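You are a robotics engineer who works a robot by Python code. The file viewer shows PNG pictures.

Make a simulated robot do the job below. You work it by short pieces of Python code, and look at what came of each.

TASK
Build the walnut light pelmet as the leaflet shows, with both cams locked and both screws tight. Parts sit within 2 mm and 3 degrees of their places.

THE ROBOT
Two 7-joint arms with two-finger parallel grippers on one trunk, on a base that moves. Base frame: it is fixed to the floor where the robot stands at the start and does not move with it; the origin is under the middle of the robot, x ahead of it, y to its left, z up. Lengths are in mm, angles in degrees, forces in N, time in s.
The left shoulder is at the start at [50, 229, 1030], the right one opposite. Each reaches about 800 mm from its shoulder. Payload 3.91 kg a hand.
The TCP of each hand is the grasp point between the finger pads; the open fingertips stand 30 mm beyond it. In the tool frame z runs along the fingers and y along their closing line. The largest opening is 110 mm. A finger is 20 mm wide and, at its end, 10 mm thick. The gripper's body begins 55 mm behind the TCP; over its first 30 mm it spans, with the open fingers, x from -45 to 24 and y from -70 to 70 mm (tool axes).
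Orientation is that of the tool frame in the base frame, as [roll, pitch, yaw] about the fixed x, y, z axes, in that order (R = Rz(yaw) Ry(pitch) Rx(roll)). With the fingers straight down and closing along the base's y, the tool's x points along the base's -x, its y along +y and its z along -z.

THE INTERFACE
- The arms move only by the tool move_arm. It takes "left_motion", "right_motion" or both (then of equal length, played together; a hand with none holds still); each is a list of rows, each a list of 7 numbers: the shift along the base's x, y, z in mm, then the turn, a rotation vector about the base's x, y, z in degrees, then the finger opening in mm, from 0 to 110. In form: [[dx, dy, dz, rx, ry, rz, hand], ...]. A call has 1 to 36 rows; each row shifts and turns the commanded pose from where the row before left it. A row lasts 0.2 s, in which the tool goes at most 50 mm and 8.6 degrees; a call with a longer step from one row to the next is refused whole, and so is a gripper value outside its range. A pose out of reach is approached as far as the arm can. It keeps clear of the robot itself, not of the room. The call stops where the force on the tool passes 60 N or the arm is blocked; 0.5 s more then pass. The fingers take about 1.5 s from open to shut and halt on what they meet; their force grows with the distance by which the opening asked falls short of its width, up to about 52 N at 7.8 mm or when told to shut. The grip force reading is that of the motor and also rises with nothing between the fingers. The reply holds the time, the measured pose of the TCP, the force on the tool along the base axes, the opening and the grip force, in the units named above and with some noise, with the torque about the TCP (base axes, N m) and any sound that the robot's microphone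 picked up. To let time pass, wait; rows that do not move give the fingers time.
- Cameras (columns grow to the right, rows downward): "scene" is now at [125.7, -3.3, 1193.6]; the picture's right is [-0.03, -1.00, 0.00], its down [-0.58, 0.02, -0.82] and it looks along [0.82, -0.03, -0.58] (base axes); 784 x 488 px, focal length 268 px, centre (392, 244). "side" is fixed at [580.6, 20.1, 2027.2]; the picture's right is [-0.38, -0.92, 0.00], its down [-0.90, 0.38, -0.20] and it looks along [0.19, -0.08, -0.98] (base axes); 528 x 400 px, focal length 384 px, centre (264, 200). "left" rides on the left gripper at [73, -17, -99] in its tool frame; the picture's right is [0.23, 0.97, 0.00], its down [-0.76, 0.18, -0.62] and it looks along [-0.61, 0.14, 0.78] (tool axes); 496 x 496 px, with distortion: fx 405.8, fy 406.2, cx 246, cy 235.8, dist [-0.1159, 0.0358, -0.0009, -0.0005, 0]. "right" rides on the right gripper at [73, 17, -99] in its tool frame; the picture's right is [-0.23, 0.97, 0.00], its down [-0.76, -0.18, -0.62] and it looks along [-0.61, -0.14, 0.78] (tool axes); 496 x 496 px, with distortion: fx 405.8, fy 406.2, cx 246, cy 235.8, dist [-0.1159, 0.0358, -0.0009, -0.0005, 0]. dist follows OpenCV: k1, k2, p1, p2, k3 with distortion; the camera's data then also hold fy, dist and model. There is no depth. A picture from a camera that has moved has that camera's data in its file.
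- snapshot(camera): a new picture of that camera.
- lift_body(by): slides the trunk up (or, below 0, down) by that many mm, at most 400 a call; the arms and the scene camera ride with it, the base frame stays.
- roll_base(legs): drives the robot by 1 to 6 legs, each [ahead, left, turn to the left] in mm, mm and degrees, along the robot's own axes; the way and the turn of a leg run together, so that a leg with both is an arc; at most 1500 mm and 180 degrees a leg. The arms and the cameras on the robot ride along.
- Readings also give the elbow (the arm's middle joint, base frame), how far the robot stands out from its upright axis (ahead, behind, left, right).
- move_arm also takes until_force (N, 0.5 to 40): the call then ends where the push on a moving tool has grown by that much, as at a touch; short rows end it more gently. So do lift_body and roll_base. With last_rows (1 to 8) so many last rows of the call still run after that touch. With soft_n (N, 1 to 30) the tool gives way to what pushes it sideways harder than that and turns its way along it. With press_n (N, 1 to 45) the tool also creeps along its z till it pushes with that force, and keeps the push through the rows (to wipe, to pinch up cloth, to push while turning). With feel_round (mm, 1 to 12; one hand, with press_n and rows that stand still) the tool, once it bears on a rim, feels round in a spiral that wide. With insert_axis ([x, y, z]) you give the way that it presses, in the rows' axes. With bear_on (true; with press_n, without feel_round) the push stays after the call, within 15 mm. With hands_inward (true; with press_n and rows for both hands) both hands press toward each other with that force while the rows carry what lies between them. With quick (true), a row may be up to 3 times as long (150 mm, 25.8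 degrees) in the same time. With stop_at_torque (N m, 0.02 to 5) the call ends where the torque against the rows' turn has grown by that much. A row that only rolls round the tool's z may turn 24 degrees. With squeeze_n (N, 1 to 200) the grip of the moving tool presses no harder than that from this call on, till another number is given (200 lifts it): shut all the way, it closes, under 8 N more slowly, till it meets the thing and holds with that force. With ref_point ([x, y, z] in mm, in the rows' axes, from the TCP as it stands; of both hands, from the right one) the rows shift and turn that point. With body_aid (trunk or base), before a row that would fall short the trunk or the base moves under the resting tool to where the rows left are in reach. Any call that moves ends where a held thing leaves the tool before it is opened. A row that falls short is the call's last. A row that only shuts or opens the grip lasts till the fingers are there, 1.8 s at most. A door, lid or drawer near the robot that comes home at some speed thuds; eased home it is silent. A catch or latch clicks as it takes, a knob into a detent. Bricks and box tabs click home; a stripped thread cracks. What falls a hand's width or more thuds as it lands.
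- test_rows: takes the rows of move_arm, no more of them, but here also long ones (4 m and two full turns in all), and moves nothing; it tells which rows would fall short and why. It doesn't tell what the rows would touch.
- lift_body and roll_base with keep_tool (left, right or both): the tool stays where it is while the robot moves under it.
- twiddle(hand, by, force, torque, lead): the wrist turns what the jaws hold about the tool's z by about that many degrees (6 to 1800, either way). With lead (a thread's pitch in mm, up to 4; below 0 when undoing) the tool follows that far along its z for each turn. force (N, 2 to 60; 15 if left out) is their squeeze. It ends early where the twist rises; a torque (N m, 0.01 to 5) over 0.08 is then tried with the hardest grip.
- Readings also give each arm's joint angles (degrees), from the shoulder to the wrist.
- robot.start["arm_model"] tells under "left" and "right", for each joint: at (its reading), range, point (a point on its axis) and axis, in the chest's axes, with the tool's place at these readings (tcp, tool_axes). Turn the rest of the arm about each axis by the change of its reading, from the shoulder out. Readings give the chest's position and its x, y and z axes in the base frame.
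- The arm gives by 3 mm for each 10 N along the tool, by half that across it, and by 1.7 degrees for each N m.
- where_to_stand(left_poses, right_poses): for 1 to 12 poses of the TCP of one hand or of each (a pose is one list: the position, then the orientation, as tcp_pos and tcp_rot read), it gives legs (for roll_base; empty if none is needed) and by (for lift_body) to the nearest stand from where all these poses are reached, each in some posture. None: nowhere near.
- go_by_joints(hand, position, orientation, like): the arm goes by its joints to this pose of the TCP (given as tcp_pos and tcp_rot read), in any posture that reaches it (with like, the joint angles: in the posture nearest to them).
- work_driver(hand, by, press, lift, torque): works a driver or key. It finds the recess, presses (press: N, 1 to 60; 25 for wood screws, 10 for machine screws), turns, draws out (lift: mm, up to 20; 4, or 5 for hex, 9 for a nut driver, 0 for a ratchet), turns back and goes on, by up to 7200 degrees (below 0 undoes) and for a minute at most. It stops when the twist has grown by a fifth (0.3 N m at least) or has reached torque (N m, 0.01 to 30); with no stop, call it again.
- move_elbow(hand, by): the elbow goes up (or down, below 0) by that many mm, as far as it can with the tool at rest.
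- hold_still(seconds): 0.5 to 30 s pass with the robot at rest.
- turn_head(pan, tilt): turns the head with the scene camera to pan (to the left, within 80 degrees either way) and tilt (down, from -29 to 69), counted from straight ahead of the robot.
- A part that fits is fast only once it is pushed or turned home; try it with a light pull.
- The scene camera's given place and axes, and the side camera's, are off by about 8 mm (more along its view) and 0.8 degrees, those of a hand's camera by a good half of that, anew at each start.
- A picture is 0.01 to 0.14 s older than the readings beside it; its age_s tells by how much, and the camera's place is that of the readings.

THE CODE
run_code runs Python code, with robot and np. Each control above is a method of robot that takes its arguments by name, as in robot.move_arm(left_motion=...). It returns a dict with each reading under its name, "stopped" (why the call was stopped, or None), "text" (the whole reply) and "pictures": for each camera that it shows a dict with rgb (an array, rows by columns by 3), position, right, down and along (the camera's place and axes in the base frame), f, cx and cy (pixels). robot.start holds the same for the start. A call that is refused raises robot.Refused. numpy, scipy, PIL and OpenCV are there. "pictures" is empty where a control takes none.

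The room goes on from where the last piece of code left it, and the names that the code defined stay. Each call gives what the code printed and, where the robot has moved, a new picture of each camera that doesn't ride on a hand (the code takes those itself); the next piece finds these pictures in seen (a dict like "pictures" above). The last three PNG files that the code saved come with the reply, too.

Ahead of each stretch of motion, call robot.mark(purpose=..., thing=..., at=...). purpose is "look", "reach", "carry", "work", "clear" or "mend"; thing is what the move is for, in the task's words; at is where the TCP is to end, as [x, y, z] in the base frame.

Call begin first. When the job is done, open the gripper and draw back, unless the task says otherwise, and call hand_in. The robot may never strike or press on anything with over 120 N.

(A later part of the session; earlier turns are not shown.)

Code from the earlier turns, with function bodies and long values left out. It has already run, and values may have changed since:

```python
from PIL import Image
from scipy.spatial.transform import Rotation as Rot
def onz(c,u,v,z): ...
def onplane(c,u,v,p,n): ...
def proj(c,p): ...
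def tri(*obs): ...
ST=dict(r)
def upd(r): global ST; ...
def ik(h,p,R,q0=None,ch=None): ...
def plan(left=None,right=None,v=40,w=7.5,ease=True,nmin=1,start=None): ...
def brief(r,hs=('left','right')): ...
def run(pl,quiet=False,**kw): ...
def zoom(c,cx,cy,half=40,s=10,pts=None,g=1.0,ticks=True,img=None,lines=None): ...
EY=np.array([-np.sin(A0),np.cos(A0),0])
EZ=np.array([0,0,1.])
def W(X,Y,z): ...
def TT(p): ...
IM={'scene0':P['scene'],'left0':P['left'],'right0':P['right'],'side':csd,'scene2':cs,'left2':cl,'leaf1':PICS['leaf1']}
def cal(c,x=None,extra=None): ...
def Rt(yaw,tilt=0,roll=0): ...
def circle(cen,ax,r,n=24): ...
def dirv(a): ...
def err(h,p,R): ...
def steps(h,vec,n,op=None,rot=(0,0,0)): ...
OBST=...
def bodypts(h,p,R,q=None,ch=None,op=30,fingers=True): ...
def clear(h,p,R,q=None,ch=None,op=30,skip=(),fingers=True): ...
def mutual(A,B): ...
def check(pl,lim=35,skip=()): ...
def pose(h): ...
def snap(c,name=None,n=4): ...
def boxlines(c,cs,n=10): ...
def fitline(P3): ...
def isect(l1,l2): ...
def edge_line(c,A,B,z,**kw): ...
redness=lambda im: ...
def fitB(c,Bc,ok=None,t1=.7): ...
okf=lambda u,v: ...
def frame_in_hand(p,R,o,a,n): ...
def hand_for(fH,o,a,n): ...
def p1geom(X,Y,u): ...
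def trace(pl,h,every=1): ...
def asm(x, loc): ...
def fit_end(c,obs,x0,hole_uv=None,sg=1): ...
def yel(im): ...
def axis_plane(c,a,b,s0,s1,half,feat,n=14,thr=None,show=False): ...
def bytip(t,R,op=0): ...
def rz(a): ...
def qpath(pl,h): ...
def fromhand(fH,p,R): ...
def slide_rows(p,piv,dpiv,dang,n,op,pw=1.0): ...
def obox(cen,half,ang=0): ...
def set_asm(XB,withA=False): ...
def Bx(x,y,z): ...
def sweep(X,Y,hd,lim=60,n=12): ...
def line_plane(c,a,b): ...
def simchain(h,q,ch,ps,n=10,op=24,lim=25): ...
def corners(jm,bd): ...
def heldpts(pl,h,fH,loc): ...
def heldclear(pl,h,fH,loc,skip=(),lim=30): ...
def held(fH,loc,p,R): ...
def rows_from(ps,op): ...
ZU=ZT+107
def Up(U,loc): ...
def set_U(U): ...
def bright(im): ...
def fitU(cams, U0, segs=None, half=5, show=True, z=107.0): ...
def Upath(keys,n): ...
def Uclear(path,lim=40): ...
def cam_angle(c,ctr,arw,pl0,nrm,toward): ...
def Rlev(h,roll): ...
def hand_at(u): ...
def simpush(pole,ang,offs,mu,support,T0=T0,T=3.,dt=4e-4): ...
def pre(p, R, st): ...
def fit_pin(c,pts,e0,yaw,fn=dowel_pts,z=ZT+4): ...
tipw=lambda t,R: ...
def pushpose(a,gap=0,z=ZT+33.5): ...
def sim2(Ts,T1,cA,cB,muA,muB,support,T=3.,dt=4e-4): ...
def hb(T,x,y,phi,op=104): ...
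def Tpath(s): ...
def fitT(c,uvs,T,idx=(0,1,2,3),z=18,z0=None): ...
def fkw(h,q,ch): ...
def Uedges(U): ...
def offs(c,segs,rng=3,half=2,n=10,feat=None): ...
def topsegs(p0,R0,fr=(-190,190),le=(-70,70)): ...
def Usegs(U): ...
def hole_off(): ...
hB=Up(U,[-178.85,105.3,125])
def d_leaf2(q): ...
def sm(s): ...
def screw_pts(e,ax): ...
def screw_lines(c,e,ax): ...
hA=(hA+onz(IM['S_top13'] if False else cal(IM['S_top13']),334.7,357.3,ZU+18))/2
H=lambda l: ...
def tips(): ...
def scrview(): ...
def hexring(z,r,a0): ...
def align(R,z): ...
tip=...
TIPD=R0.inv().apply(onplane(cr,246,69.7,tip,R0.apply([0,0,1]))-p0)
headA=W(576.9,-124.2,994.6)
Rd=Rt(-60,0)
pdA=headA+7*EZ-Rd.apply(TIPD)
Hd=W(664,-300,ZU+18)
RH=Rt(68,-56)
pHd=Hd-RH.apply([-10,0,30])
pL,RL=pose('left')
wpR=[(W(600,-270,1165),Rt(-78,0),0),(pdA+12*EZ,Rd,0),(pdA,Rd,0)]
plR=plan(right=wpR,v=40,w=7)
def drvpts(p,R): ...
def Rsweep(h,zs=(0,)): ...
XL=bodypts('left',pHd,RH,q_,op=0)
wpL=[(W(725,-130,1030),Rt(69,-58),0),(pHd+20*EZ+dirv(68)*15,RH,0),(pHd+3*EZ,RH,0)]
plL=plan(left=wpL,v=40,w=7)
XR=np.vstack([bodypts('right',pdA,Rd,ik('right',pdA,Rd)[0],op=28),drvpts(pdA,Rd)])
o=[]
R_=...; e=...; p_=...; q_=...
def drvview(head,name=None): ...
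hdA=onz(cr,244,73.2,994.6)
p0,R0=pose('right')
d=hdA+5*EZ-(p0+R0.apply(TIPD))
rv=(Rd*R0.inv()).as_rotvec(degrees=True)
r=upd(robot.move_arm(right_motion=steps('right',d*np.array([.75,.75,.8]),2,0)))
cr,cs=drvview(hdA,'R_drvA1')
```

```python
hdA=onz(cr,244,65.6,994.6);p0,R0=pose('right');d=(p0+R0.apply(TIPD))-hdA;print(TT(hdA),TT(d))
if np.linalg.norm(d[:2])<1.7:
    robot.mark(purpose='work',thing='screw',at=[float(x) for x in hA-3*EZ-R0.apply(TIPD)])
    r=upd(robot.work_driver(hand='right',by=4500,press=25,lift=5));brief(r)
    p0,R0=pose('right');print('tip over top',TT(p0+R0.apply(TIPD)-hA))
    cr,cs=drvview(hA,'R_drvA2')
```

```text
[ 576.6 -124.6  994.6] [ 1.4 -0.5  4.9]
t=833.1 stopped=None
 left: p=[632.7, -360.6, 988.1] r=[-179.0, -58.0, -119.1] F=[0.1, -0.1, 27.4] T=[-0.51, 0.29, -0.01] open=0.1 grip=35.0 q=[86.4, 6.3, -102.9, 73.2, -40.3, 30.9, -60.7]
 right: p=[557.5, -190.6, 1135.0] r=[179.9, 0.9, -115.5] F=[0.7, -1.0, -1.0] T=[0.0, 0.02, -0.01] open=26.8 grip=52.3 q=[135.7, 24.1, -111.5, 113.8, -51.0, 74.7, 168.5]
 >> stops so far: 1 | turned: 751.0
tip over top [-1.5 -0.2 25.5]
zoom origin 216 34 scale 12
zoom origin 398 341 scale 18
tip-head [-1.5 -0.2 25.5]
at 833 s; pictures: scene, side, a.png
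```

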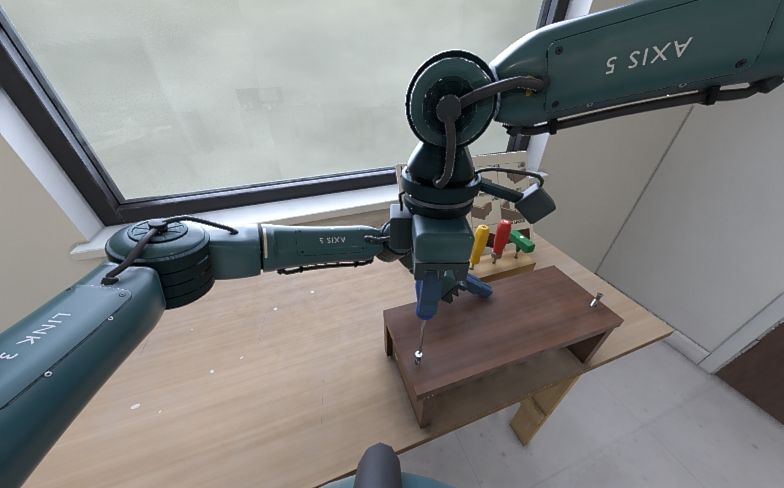

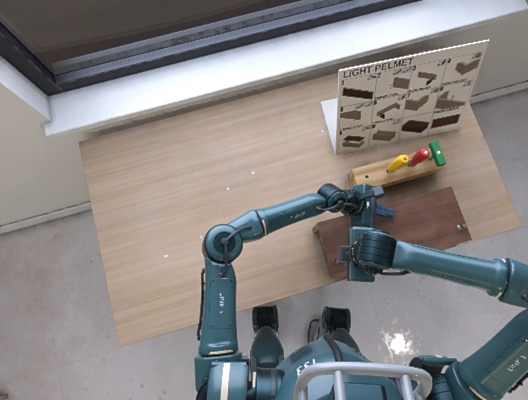

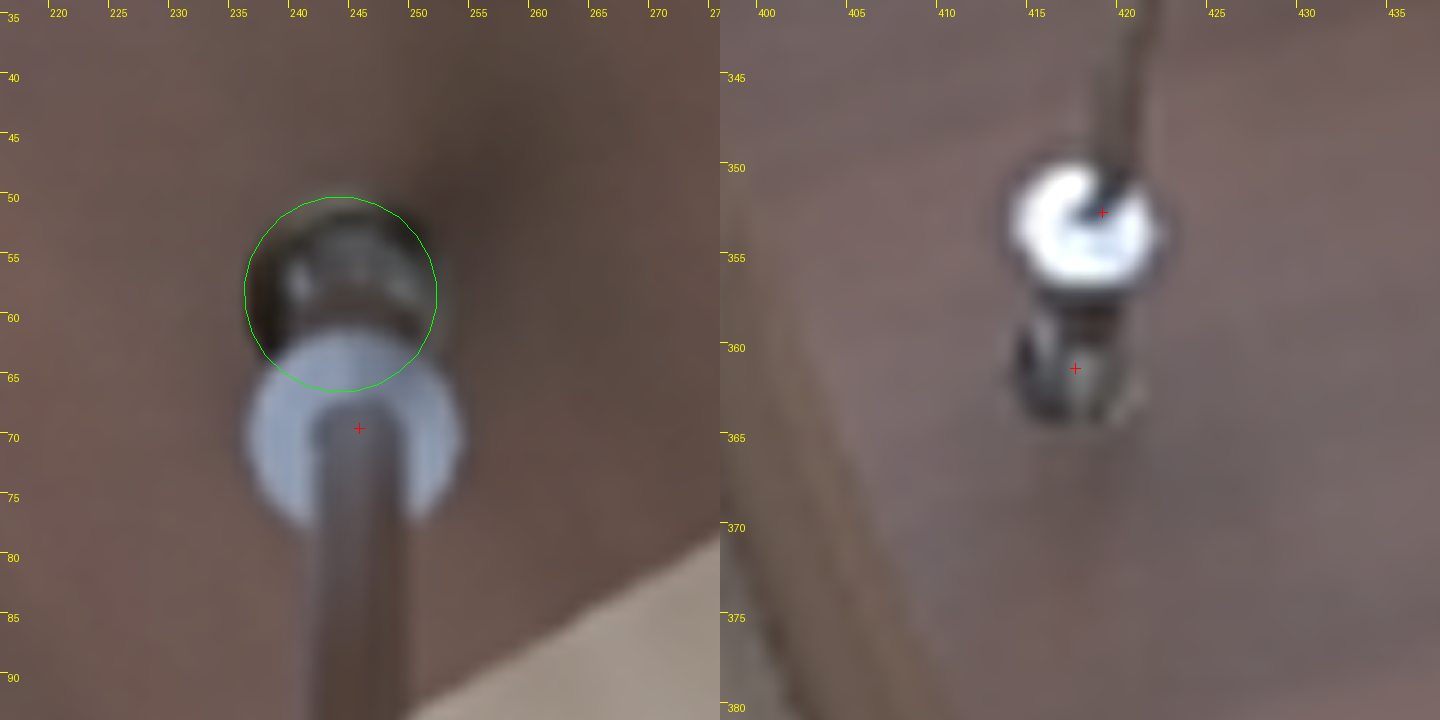

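```python
hp,e=tri((cs,418.3,353.6),(cr,245.5,70.2));print(TT(hp-hA),e)
p0,R0=pose('right');print('tip-head',TT(p0+R0.apply(TIPD)-hp),'lean',TT(R0.apply([0,0,1]))*57.3)
print(r['text'])
```

```text
[-0.6  0.7 22.5] [0.0, 0.0]
tip-head [-0.9 -0.9  3. ] lean [  0.2   0.9 -57.3]
t: 833.1
left_tcp_pos: [632.7, -360.6, 988.1]
left_tcp_rot: [-179.0, -58.0, -119.1]
left_ft_force: [0.1, -0.1, 27.4]
left_still pressing with: 28
left_wrist_torque: [-0.51, 0.29, -0.01]
left_opening: 0.1
left_finger_force: 35.0
left_joint angles: [86.4, 6.3, -102.9, 73.2, -40.3, 30.9, -60.7]
left_elbow: [694.6, 75.7, 1158.9]
right_tcp_pos: [557.5, -190.6, 1135.0]
right_tcp_rot: [179.9, 0.9, -115.5]
right_ft_force: [0.7, -1.0, -1.0]
right_wrist_torque: [0.0, 0.02, -0.01]
right_opening: 26.8
right_finger_force: 52.3
right_joint angles: [135.7, 24.1, -111.5, 113.8, -51.0, 74.7, 168.5]
right_elbow: [365.9, -421.2, 1387.3]
trunk travel left (down, up): [-402.0, 101.0]
robot x, y, heading: [268.6, -7.9, -23.7]
stands out: [540.0, 295.0, 310.0, 402.0]
chest position: [266.0, -5.1, 1183.6]
chest axes: [[0.9175, -0.3978, 0.0022], [0.3978, 0.9175, -0.0009], [-0.0016, 0.0017, 1.0]]
head pan, tilt: [-1.9, 35.3]
stops so far: 1
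turned: 751.0
at 833 s; pictures: none, as the robot has not moved
```

```python
def upright(hp,h=4.0,k=0.8):
    p0,R0=pose('right');R1=align(R0,-EZ);p1=hp+h*EZ-R1.apply(TIPD);t0=p0+R0.apply(TIPD);t1=t0+(hp+h*EZ-t0)*k;p1=t1-R1.apply(TIPD)
    r=upd(robot.move_arm(right_motion=steps('right',p1-p0,2,0,(R1*R0.inv()).as_rotvec(degrees=True))));p0,R0=pose('right');print('tip-head',TT(p0+R0.apply(TIPD)-hp).round(1),'lean',(TT(R0.apply([0,0,1]))*57.3).round(1)[:2])
    return TT(p0+R0.apply(TIPD)-hp)
o=upright(hp)
if np.linalg.norm(o[:2])<1.8:
    r=upd(robot.work_driver(hand='right',by=3600,press=25,lift=5));brief(r)
    p0,R0=pose('right');print('lean',(TT(R0.apply([0,0,1]))*57.3).round(1)[:2],r['right_elbow'])
    cr,cs=drvview(hA,'R_drvA3')
```

```text
tip-head [ 0.1 -0.4  3.5] lean [ 0.2 -0. ]
t=892.7 stopped=None
 left: p=[632.8, -360.7, 988.1] r=[-178.9, -58.0, -119.2] F=[-0.6, 0.5, 27.3] T=[-0.48, 0.25, -0.01] open=0.1 grip=34.9 q=[87.0, 6.4, -102.9, 73.5, -40.3, 31.0, -60.2]
 right: p=[558.1, -189.9, 1125.0] r=[-179.8, 0.9, -123.4] F=[0.4, 0.4, -1.1] T=[-0.03, -0.03, -0.03] open=26.7 grip=51.7 q=[144.4, 19.8, -121.4, 114.5, -43.6, 66.8, 170.2]
 >> stops so far: 1 | turned: 809.0
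lean [0.6 0.7] [353.2, -393.1, 1415.5]
zoom origin 216 34 scale 12
zoom origin 398 340 scale 18
tip-head [-0.4 -0.9 15.4]
at 893 s; pictures: scene, side, a.png
```

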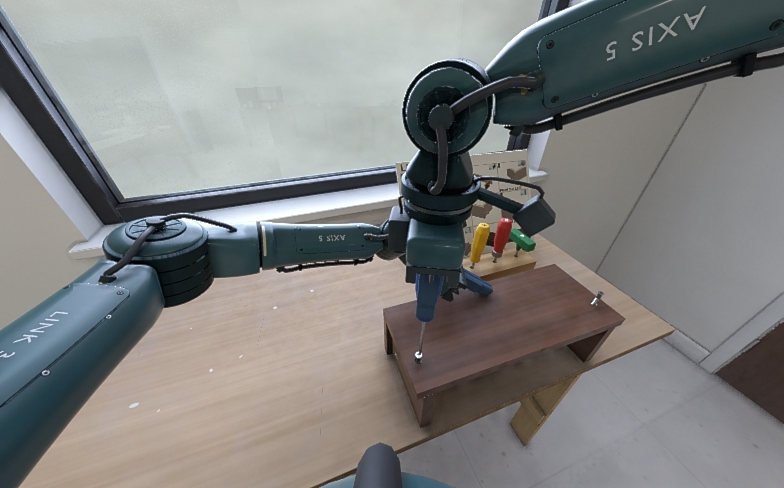

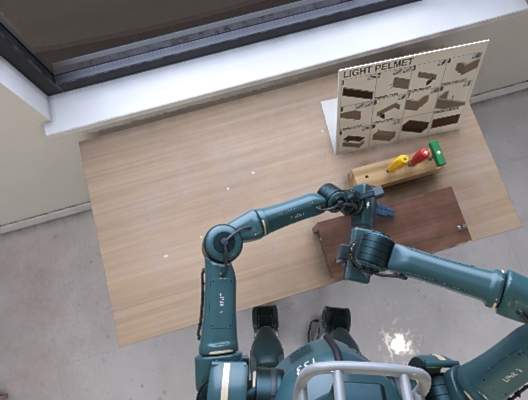

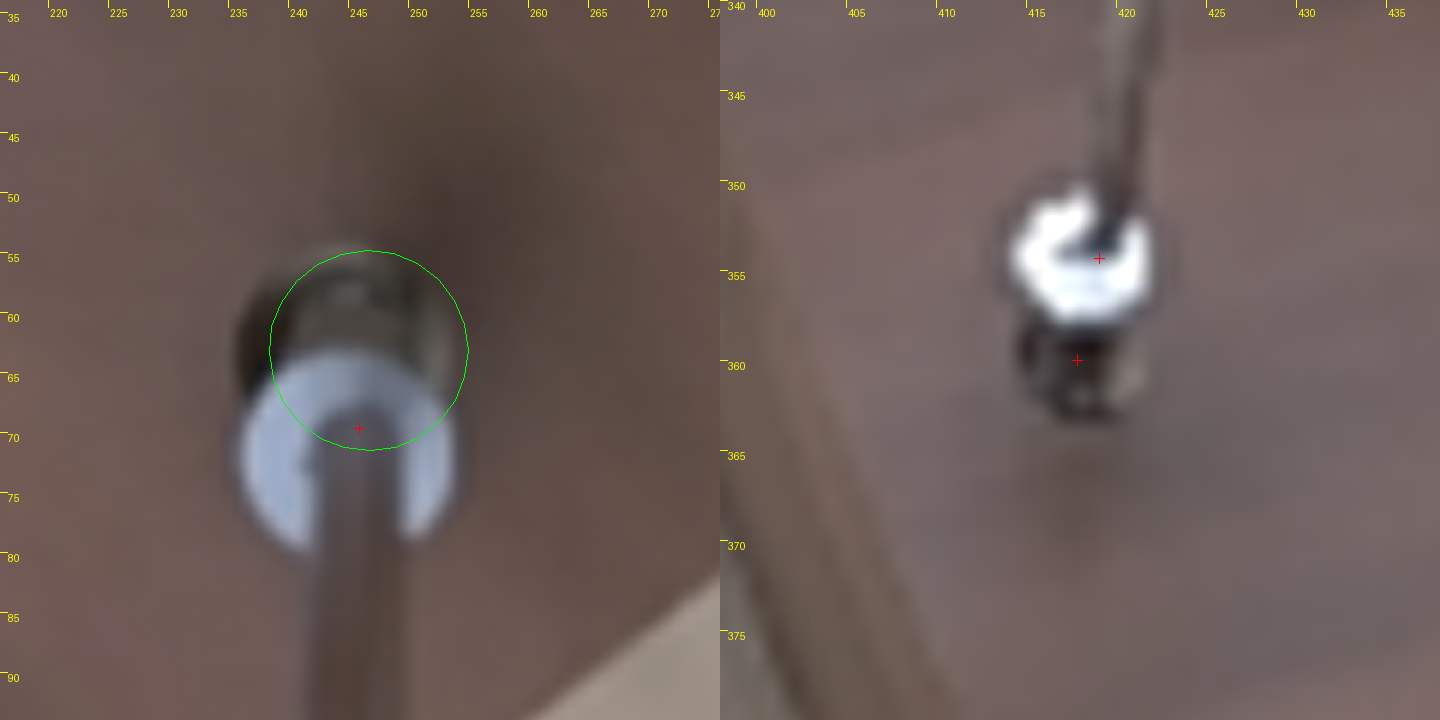

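```python
hp,e=tri((cs,418.2,354.2),(cr,245,71.7));print(TT(hp-hA),e)
p0,R0=pose('right');print('tip-head',TT(p0+R0.apply(TIPD)-hp))
o=upright(hp)
if np.linalg.norm(o[:2])<1.8:
    r=upd(robot.work_driver(hand='right',by=3000,press=25,lift=5));brief(r)
    p0,R0=pose('right');print('lean',(TT(R0.apply([0,0,1]))*57.3).round(1)[:2],r['right_elbow'])
    cr,cs=drvview(hA,'R_drvA4')
```

```text
[ 1.  -0.1 14.1] [0.1, 0.1]
tip-head [-1.4 -0.8  1.2]
tip-head [-0.1  0.5  4.3] lean [-0.1  0. ]
t=951.5 stopped=None
 left: p=[632.9, -360.7, 988.1] r=[-178.9, -58.2, -119.1] F=[-1.3, 0.1, 28.1] T=[-0.48, 0.24, 0.01] open=0.1 grip=35.8 q=[86.5, 6.3, -102.9, 73.3, -40.3, 30.9, -60.6]
 right: p=[559.5, -190.3, 1117.1] r=[179.9, 0.8, -115.2] F=[0.5, -0.2, -0.6] T=[0.0, -0.03, 0.01] open=26.7 grip=52.0 q=[133.3, 23.8, -111.6, 114.8, -53.6, 73.4, 169.8]
 >> stops so far: 1 | turned: 799.0
lean [0.2 0.7] [380.4, -424.6, 1378.8]
zoom origin 216 34 scale 12
zoom origin 398 341 scale 18
tip-head [-0.2 -0.1  8. ]
at 951 s; pictures: scene, side, a.png
```

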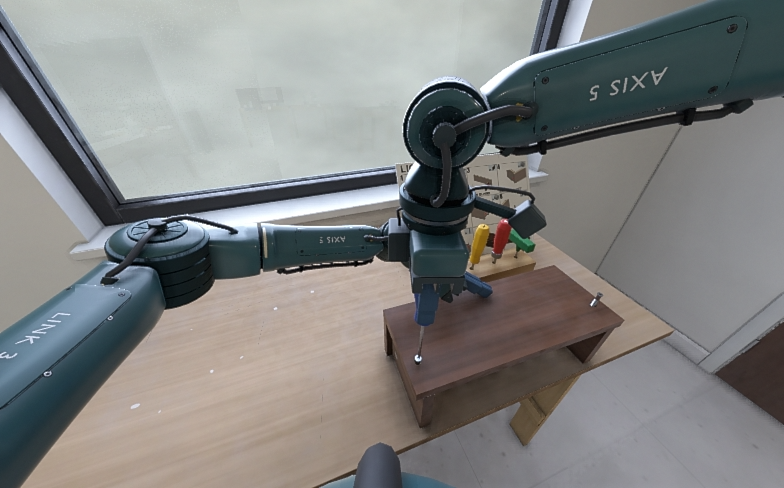

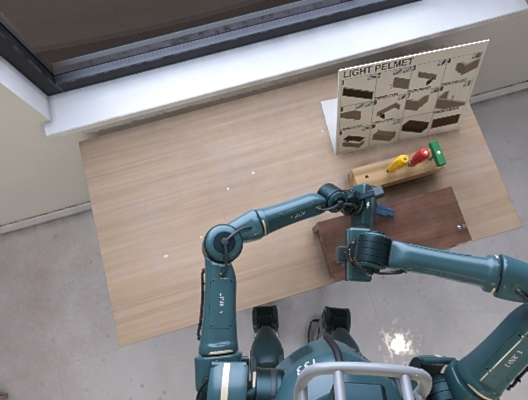

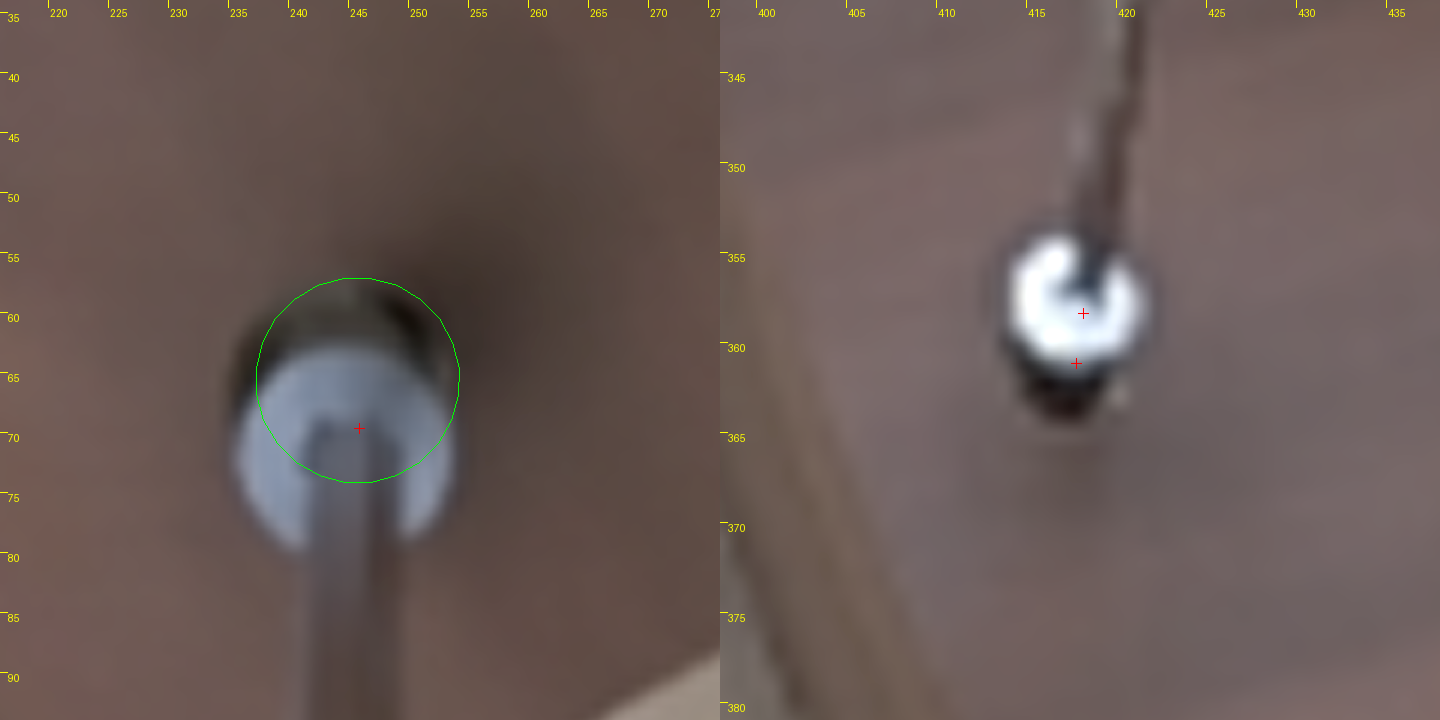

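```python
hp,e=tri((cs,417.8,357.7),(cr,244.7,71.4));print(TT(hp-hA),e)
p0,R0=pose('right');print('tip-head',TT(p0+R0.apply(TIPD)-hp))
TIPD=TIPD+np.array([-0.2,-0.3,0])
o=upright(hp,4.5)
if np.linalg.norm(o[:2])<1.8:
    r=upd(robot.work_driver(hand='right',by=2000,press=25,lift=5));brief(r)
    p0,R0=pose('right');print('lean',(TT(R0.apply([0,0,1]))*57.3).round(1)[:2],r['right_elbow'])
    cr,cs=drvview(hA,'R_drvA5')
```

```text
[0.8 0.2 8.6] [0.0, 0.0]
tip-head [-1.  -0.3 -0.6]
tip-head [ 1.  -0.1  3.1] lean [0.  0.1]
t=1012.2 stopped=None
 left: p=[632.9, -360.8, 988.1] r=[-178.9, -58.2, -119.1] F=[-0.6, 0.1, 28.0] T=[-0.49, 0.3, -0.01] open=0.1 grip=35.1 q=[86.5, 6.3, -102.9, 73.3, -40.3, 30.9, -60.6]
 right: p=[557.9, -190.9, 1109.5] r=[-179.7, 0.2, -115.9] F=[0.5, 0.1, -0.8] T=[0.01, 0.0, 0.0] open=26.8 grip=52.1 q=[135.0, 22.5, -114.4, 115.6, -53.1, 70.9, 170.0]
 >> stops so far: 1 | turned: 807.0
lean [0.3 0.1] [379.7, -416.2, 1383.4]
zoom origin 216 34 scale 12
zoom origin 398 341 scale 18
tip-head [-1.1 -2.7 -0. ]
at 1012 s; pictures: scene, side, a.png
```

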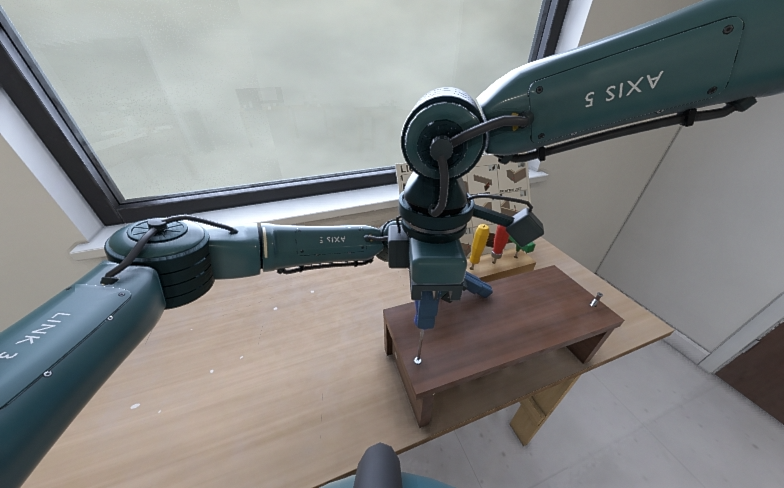

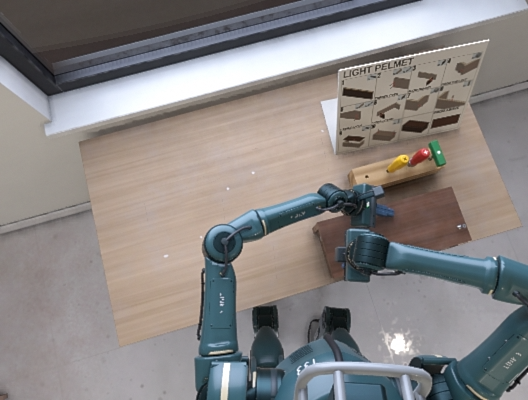

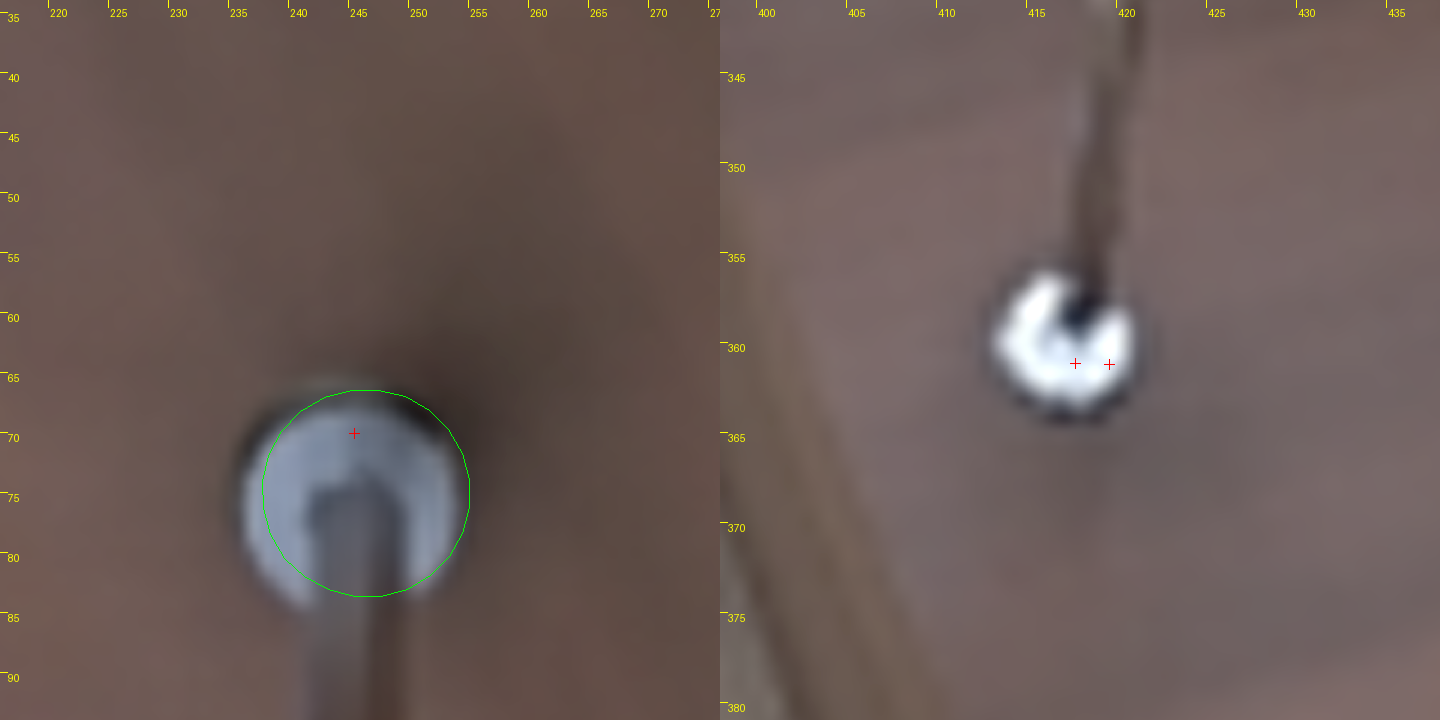

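```python
c4=cal(IM['R_blue4'])
Image.fromarray(np.hstack([zoom(c4,243,190,(90,150),3.3,g=.9),zoom(cr,243,190,(90,150),3.3,g=.9)])).save('b.png')
hp,e=tri((cs,417.2,359.9),(cr,245.1,76.2));print(TT(hp-hA),e)
p0,R0=pose('right');print('head in hand',R0.inv().apply(hp-p0))
us=proj(cs,p0+R0.apply([0,0,50]));Image.fromarray(zoom(cs,us[0],us[1]+5,(35,45),11,g=.8,lines=[proj(cs,circle(p0+R0.apply([0,0,z]),R0.apply([0,0,1]),12.3)) for z in (55,)])).save('c.png')
```

```text
zoom origin 153 40 scale 3.3
zoom origin 153 40 scale 3.3
[1.2 0.1 1. ] [0.5, 0.5]
head in hand [ -3.  -2. 144.]
zoom origin 389 283 scale 11
at 1012 s; pictures: b.png, c.png
```

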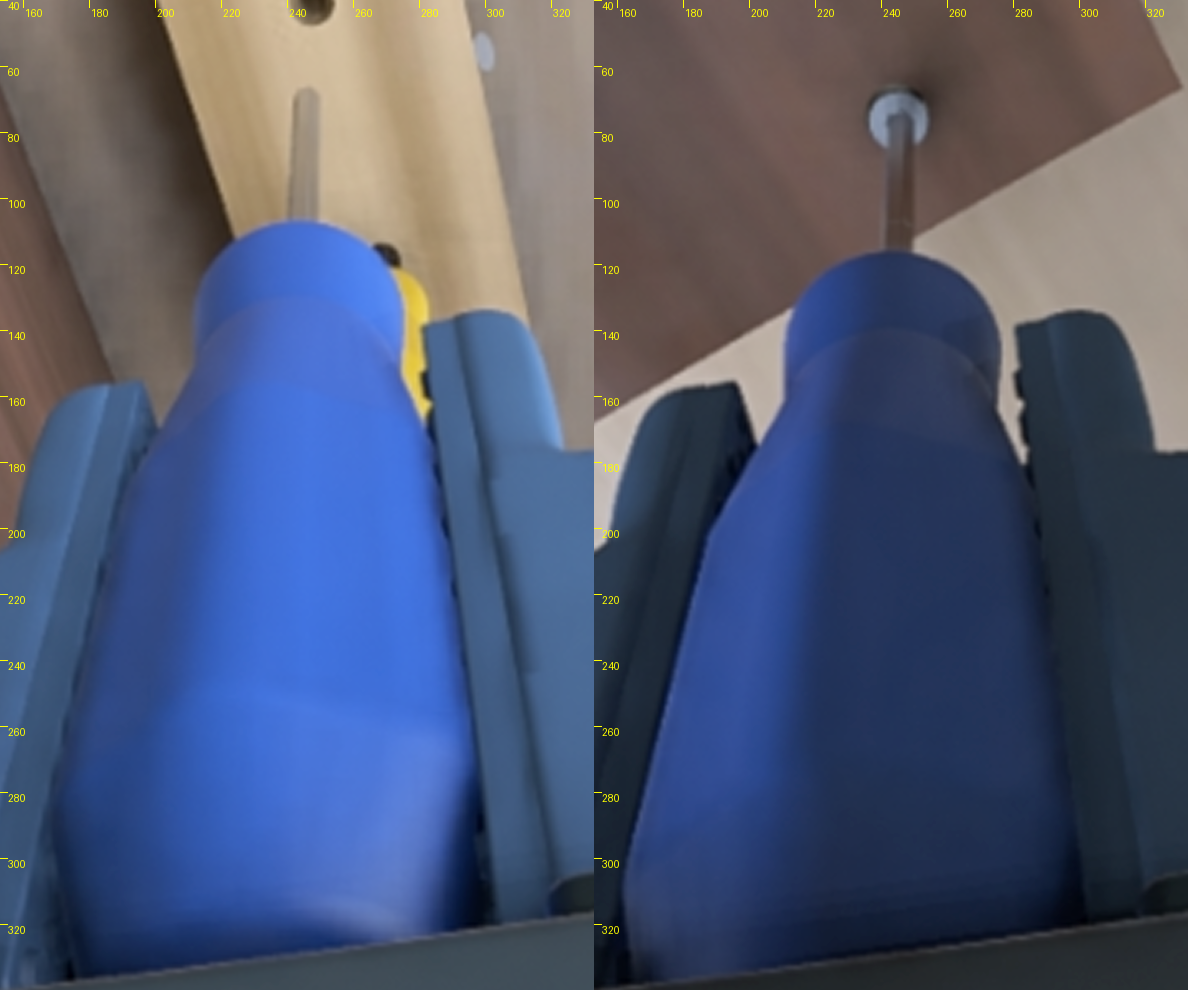

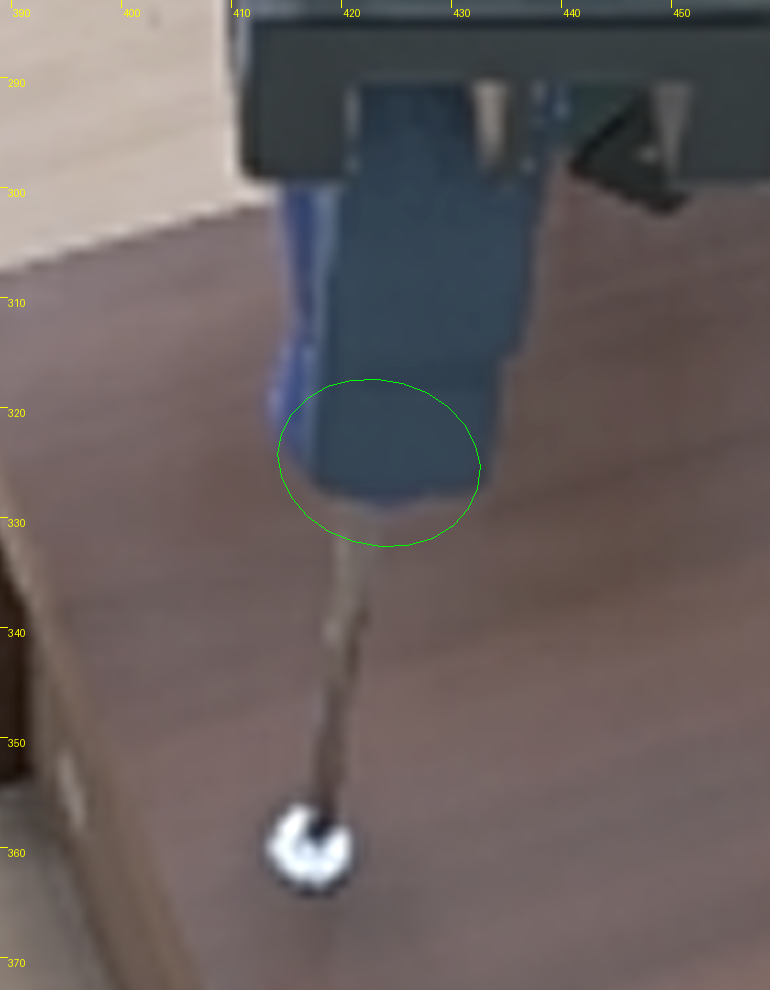

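```python
TIPD=R0.inv().apply(onplane(cr,245.6,77.3,p0+R0.apply([0,0,138]),R0.apply([0,0,1]))-p0);print(TIPD,'tip-head',TT(p0+R0.apply(TIPD)-hp))
r=upd(robot.work_driver(hand='right',by=900,press=25,lift=5));brief(r)
p0,R0=pose('right');print('lean',(TT(R0.apply([0,0,1]))*57.3).round(1)[:2],r['right_elbow'])
cr,cs=drvview(hA,'R_drvA6')
Image.fromarray(np.hstack([zoom(cal(IM['R_drvA5']),243,190,(90,150),3.3,g=.9),zoom(cr,243,190,(90,150),3.3,g=.9)])).save('b.png')
```

```text
[ -1.5  -1.1 138. ] tip-head [-1.4 -1.1  6. ]
t=1040.1 stopped=the twist has grown
 left: p=[632.5, -360.8, 988.0] r=[-178.9, -58.2, -119.1] F=[-0.5, 0.3, 26.7] T=[-0.47, 0.24, 0.01] open=0.1 grip=34.5 q=[86.2, 6.3, -102.8, 73.1, -40.3, 30.9, -60.8]
 right: p=[558.6, -188.6, 1098.0] r=[179.1, -0.5, 64.8] F=[-0.6, 0.5, -0.7] T=[0.08, 0.02, 0.0] open=26.8 grip=51.7 q=[104.1, 26.9, -84.2, 116.9, -74.1, 94.5, 3.0]
 >> stops so far: 1 | turned: 407.0 | stopped: the twist has grown
lean [1.  0.1] [428.0, -460.5, 1259.8]
zoom origin 216 41 scale 12
zoom origin 398 342 scale 18
tip-head [ 0.   0.  -3.9]
zoom origin 153 40 scale 3.3
zoom origin 153 40 scale 3.3
at 1040 s; pictures: scene, side, a.png, b.png
```

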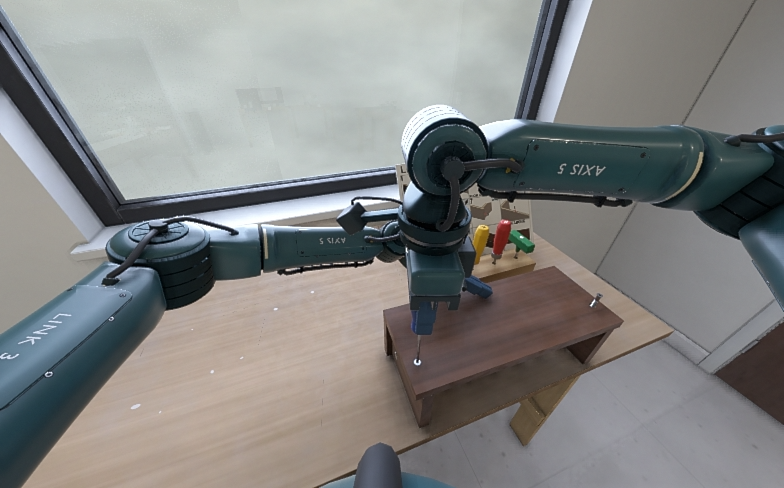

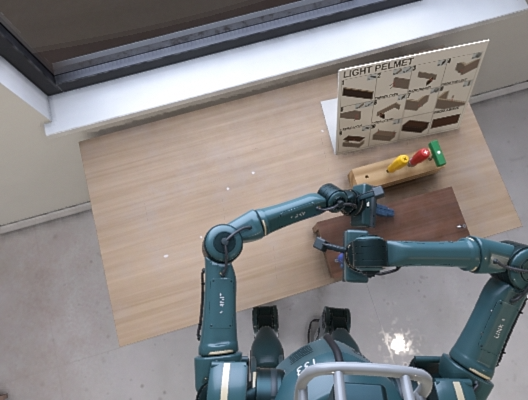

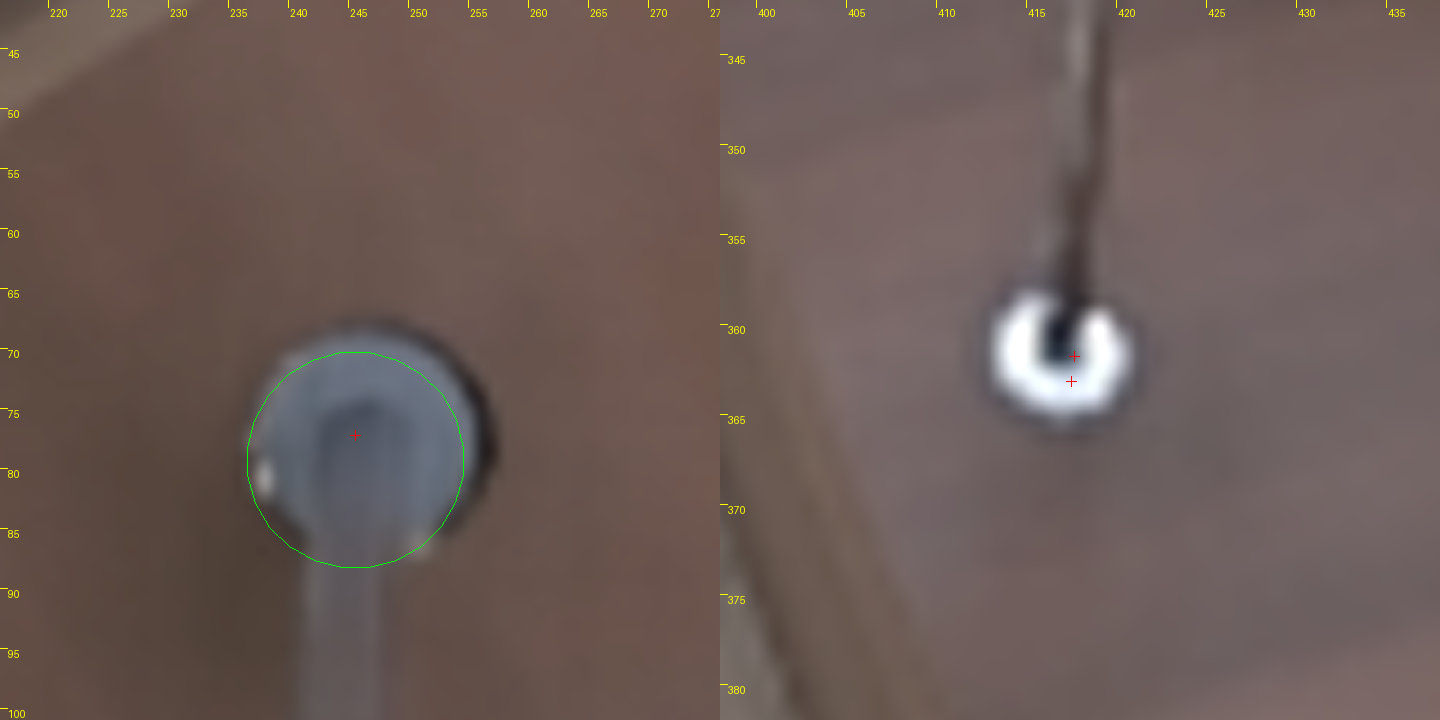

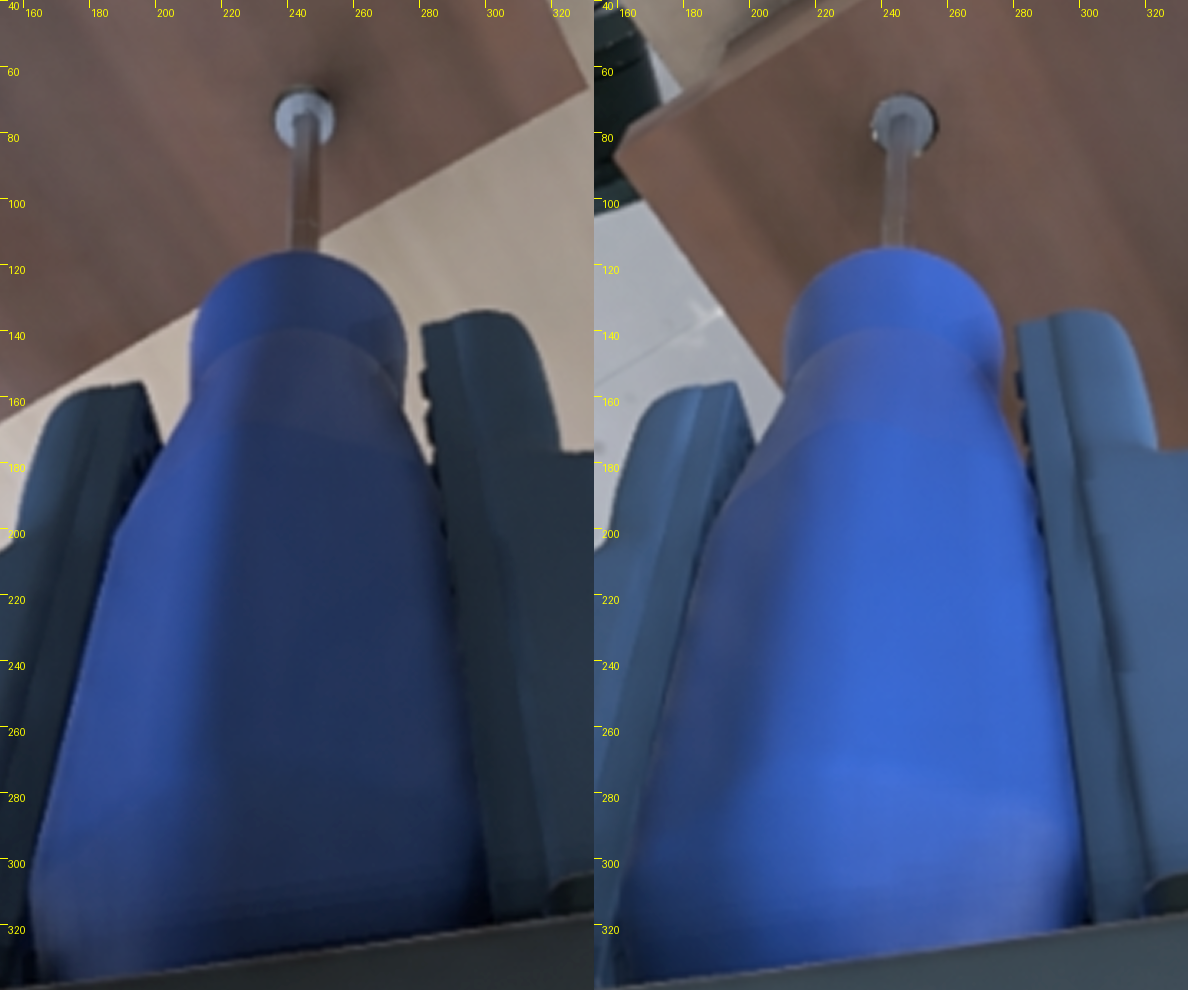

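```python
hp,e=tri((cs,417.0,361.5),(cr,246.6,77.8));print('head A over top',TT(hp-hA),e)
headB=onz(cal(IM['R_hB4']),231,138.7,993.9);print(TT(headB))
p0,R0=pose('right');Rd=Rt(-100,0);pdB=headB+6*EZ-Rd.apply(TIPD)
wpR=[(p0-R0.apply([0,0,1])*25,R0,0),(p0+W(-10,-50,58),Rt(-106,0),0),(W(560,-330,1165),Rt(-103,0),0),(pdB+14*EZ,Rd,0),(pdB,Rd,0)]
plR=plan(right=wpR,v=40,w=7);check(plR,70);print(qpath(plR,'right'));heldclear(plR,'right',(np.zeros(3),Rot.identity()),np.array([TIPD]),skip=('scrA',));tt=robot.test_rows(**plR)['text'];print(tt)
XL=bodypts('left',*pose('left'),np.array(ST['left_joint angles']),op=0);p_,R_=p0,R0;o=[]
for row in plR['right_motion']:
    p_=p_+row[:3];R_=Rot.from_rotvec(row[3:6],degrees=True)*R_;o.append(round(mutual(np.vstack([bodypts('right',p_,R_,op=28),drvpts(p_,R_)]),XL)))
print(o)
```

```text
head A over top [ 0.9  0.6 -0.2] [0.2, 0.2]
[ 575.9 -482.5  993.9]
13 rows; near: {'arms': (54, 1)} end q {'right': [102, 66, -81, 92, -84, 111, -69]}
{'err': np.float64(0.0), 'minq6': 94, 'maxstep': 8, 'margin': 2, 'end': [102, 66, -81, 92, -84, 111, -69]}
held {'A': (25, 1), 'top': (7, 1), 'scrB': (5, 13)}
every row is in reach
[54, 71, 63, 56, 50, 68, 94, 100, 115, 137, 156, 167, 160]
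at 1040 s; pictures: scene, side
```

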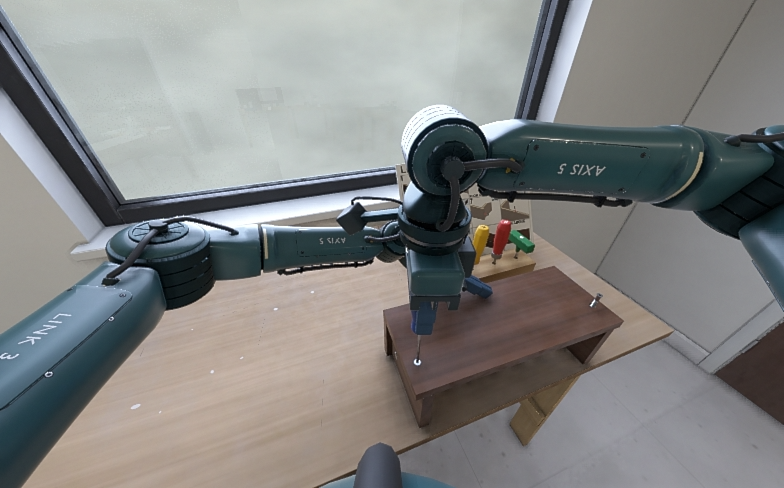

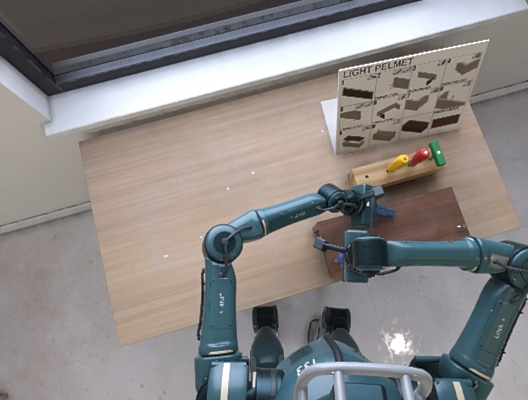

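```python
wpR=[(p0-R0.apply([0,0,1])*22,R0,0),(p0+W(-8,-50,32),Rt(-106,0),0),(W(562,-340,1145),Rt(-103,0),0),(pdB+9*EZ+25*EY,Rd,0),(pdB,Rd,0)]
plR=plan(right=wpR,v=36,w=7);print(qpath(plR,'right'));heldclear(plR,'right',(np.zeros(3),Rot.identity()),np.array([TIPD]),skip=('scrA',))
OBST.pop('scrA',None)
robot.mark(purpose='carry',thing='hex screwdriver',at=[float(x) for x in pdB])
r=run(plR);err('right',pdB,Rd);brief(r)
cr,cs=drvview(headB,'R_drvB0')
us=proj(cs,hA);Image.fromarray(zoom(cs,us[0],us[1],20,18,g=.9,lines=[proj(cs,circle(hA,EZ,5))])).save('b.png')
```

```text
{'err': np.float64(0.0), 'minq6': 94, 'maxstep': 8, 'margin': 4, 'end': [103, 66, -81, 92, -83, 110, -69]}
held {'A': (25, 1), 'top': (7, 1), 'scrB': (5, 13)}
t=1043.8 stopped=None
 right: p=[520.0, -543.2, 1137.3] r=[180.0, 0.3, 73.2] F=[0.0, 0.1, -1.8] T=[-0.01, 0.01, -0.01] open=26.5 grip=52.7 q=[101.7, 66.1, -79.9, 92.3, -84.2, 110.7, -69.0]
 >> right joints allow a turn about the tool's z of: [240.0, -100.0] | stops so far: 1
right err T [0.78, -0.04, -0.83] rot [-0.22, 0.09, -0.27]
t=1043.8 stopped=None
 left: p=[632.8, -360.8, 988.0] r=[-179.0, -58.2, -119.0] F=[0.1, 0.8, 28.6] T=[-0.48, 0.24, 0.0] open=0.1 grip=35.0 q=[86.0, 6.2, -102.8, 73.0, -40.4, 30.8, -61.0]
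 right: p=[520.0, -543.2, 1137.3] r=[180.0, 0.3, 73.2] F=[0.0, 0.1, -1.8] T=[-0.01, 0.01, -0.01] open=26.5 grip=52.7 q=[101.7, 66.1, -79.9, 92.3, -84.2, 110.7, -69.0]
 >> right joints allow a turn about the tool's z of: [240.0, -100.0] | stops so far: 1
zoom origin 216 41 scale 12
zoom origin 578 274 scale 18
tip-head [ 0.6 -0.6  5.2]
zoom origin 398 342 scale 18
at 1044 s; pictures: scene, side, a.png, b.png
```

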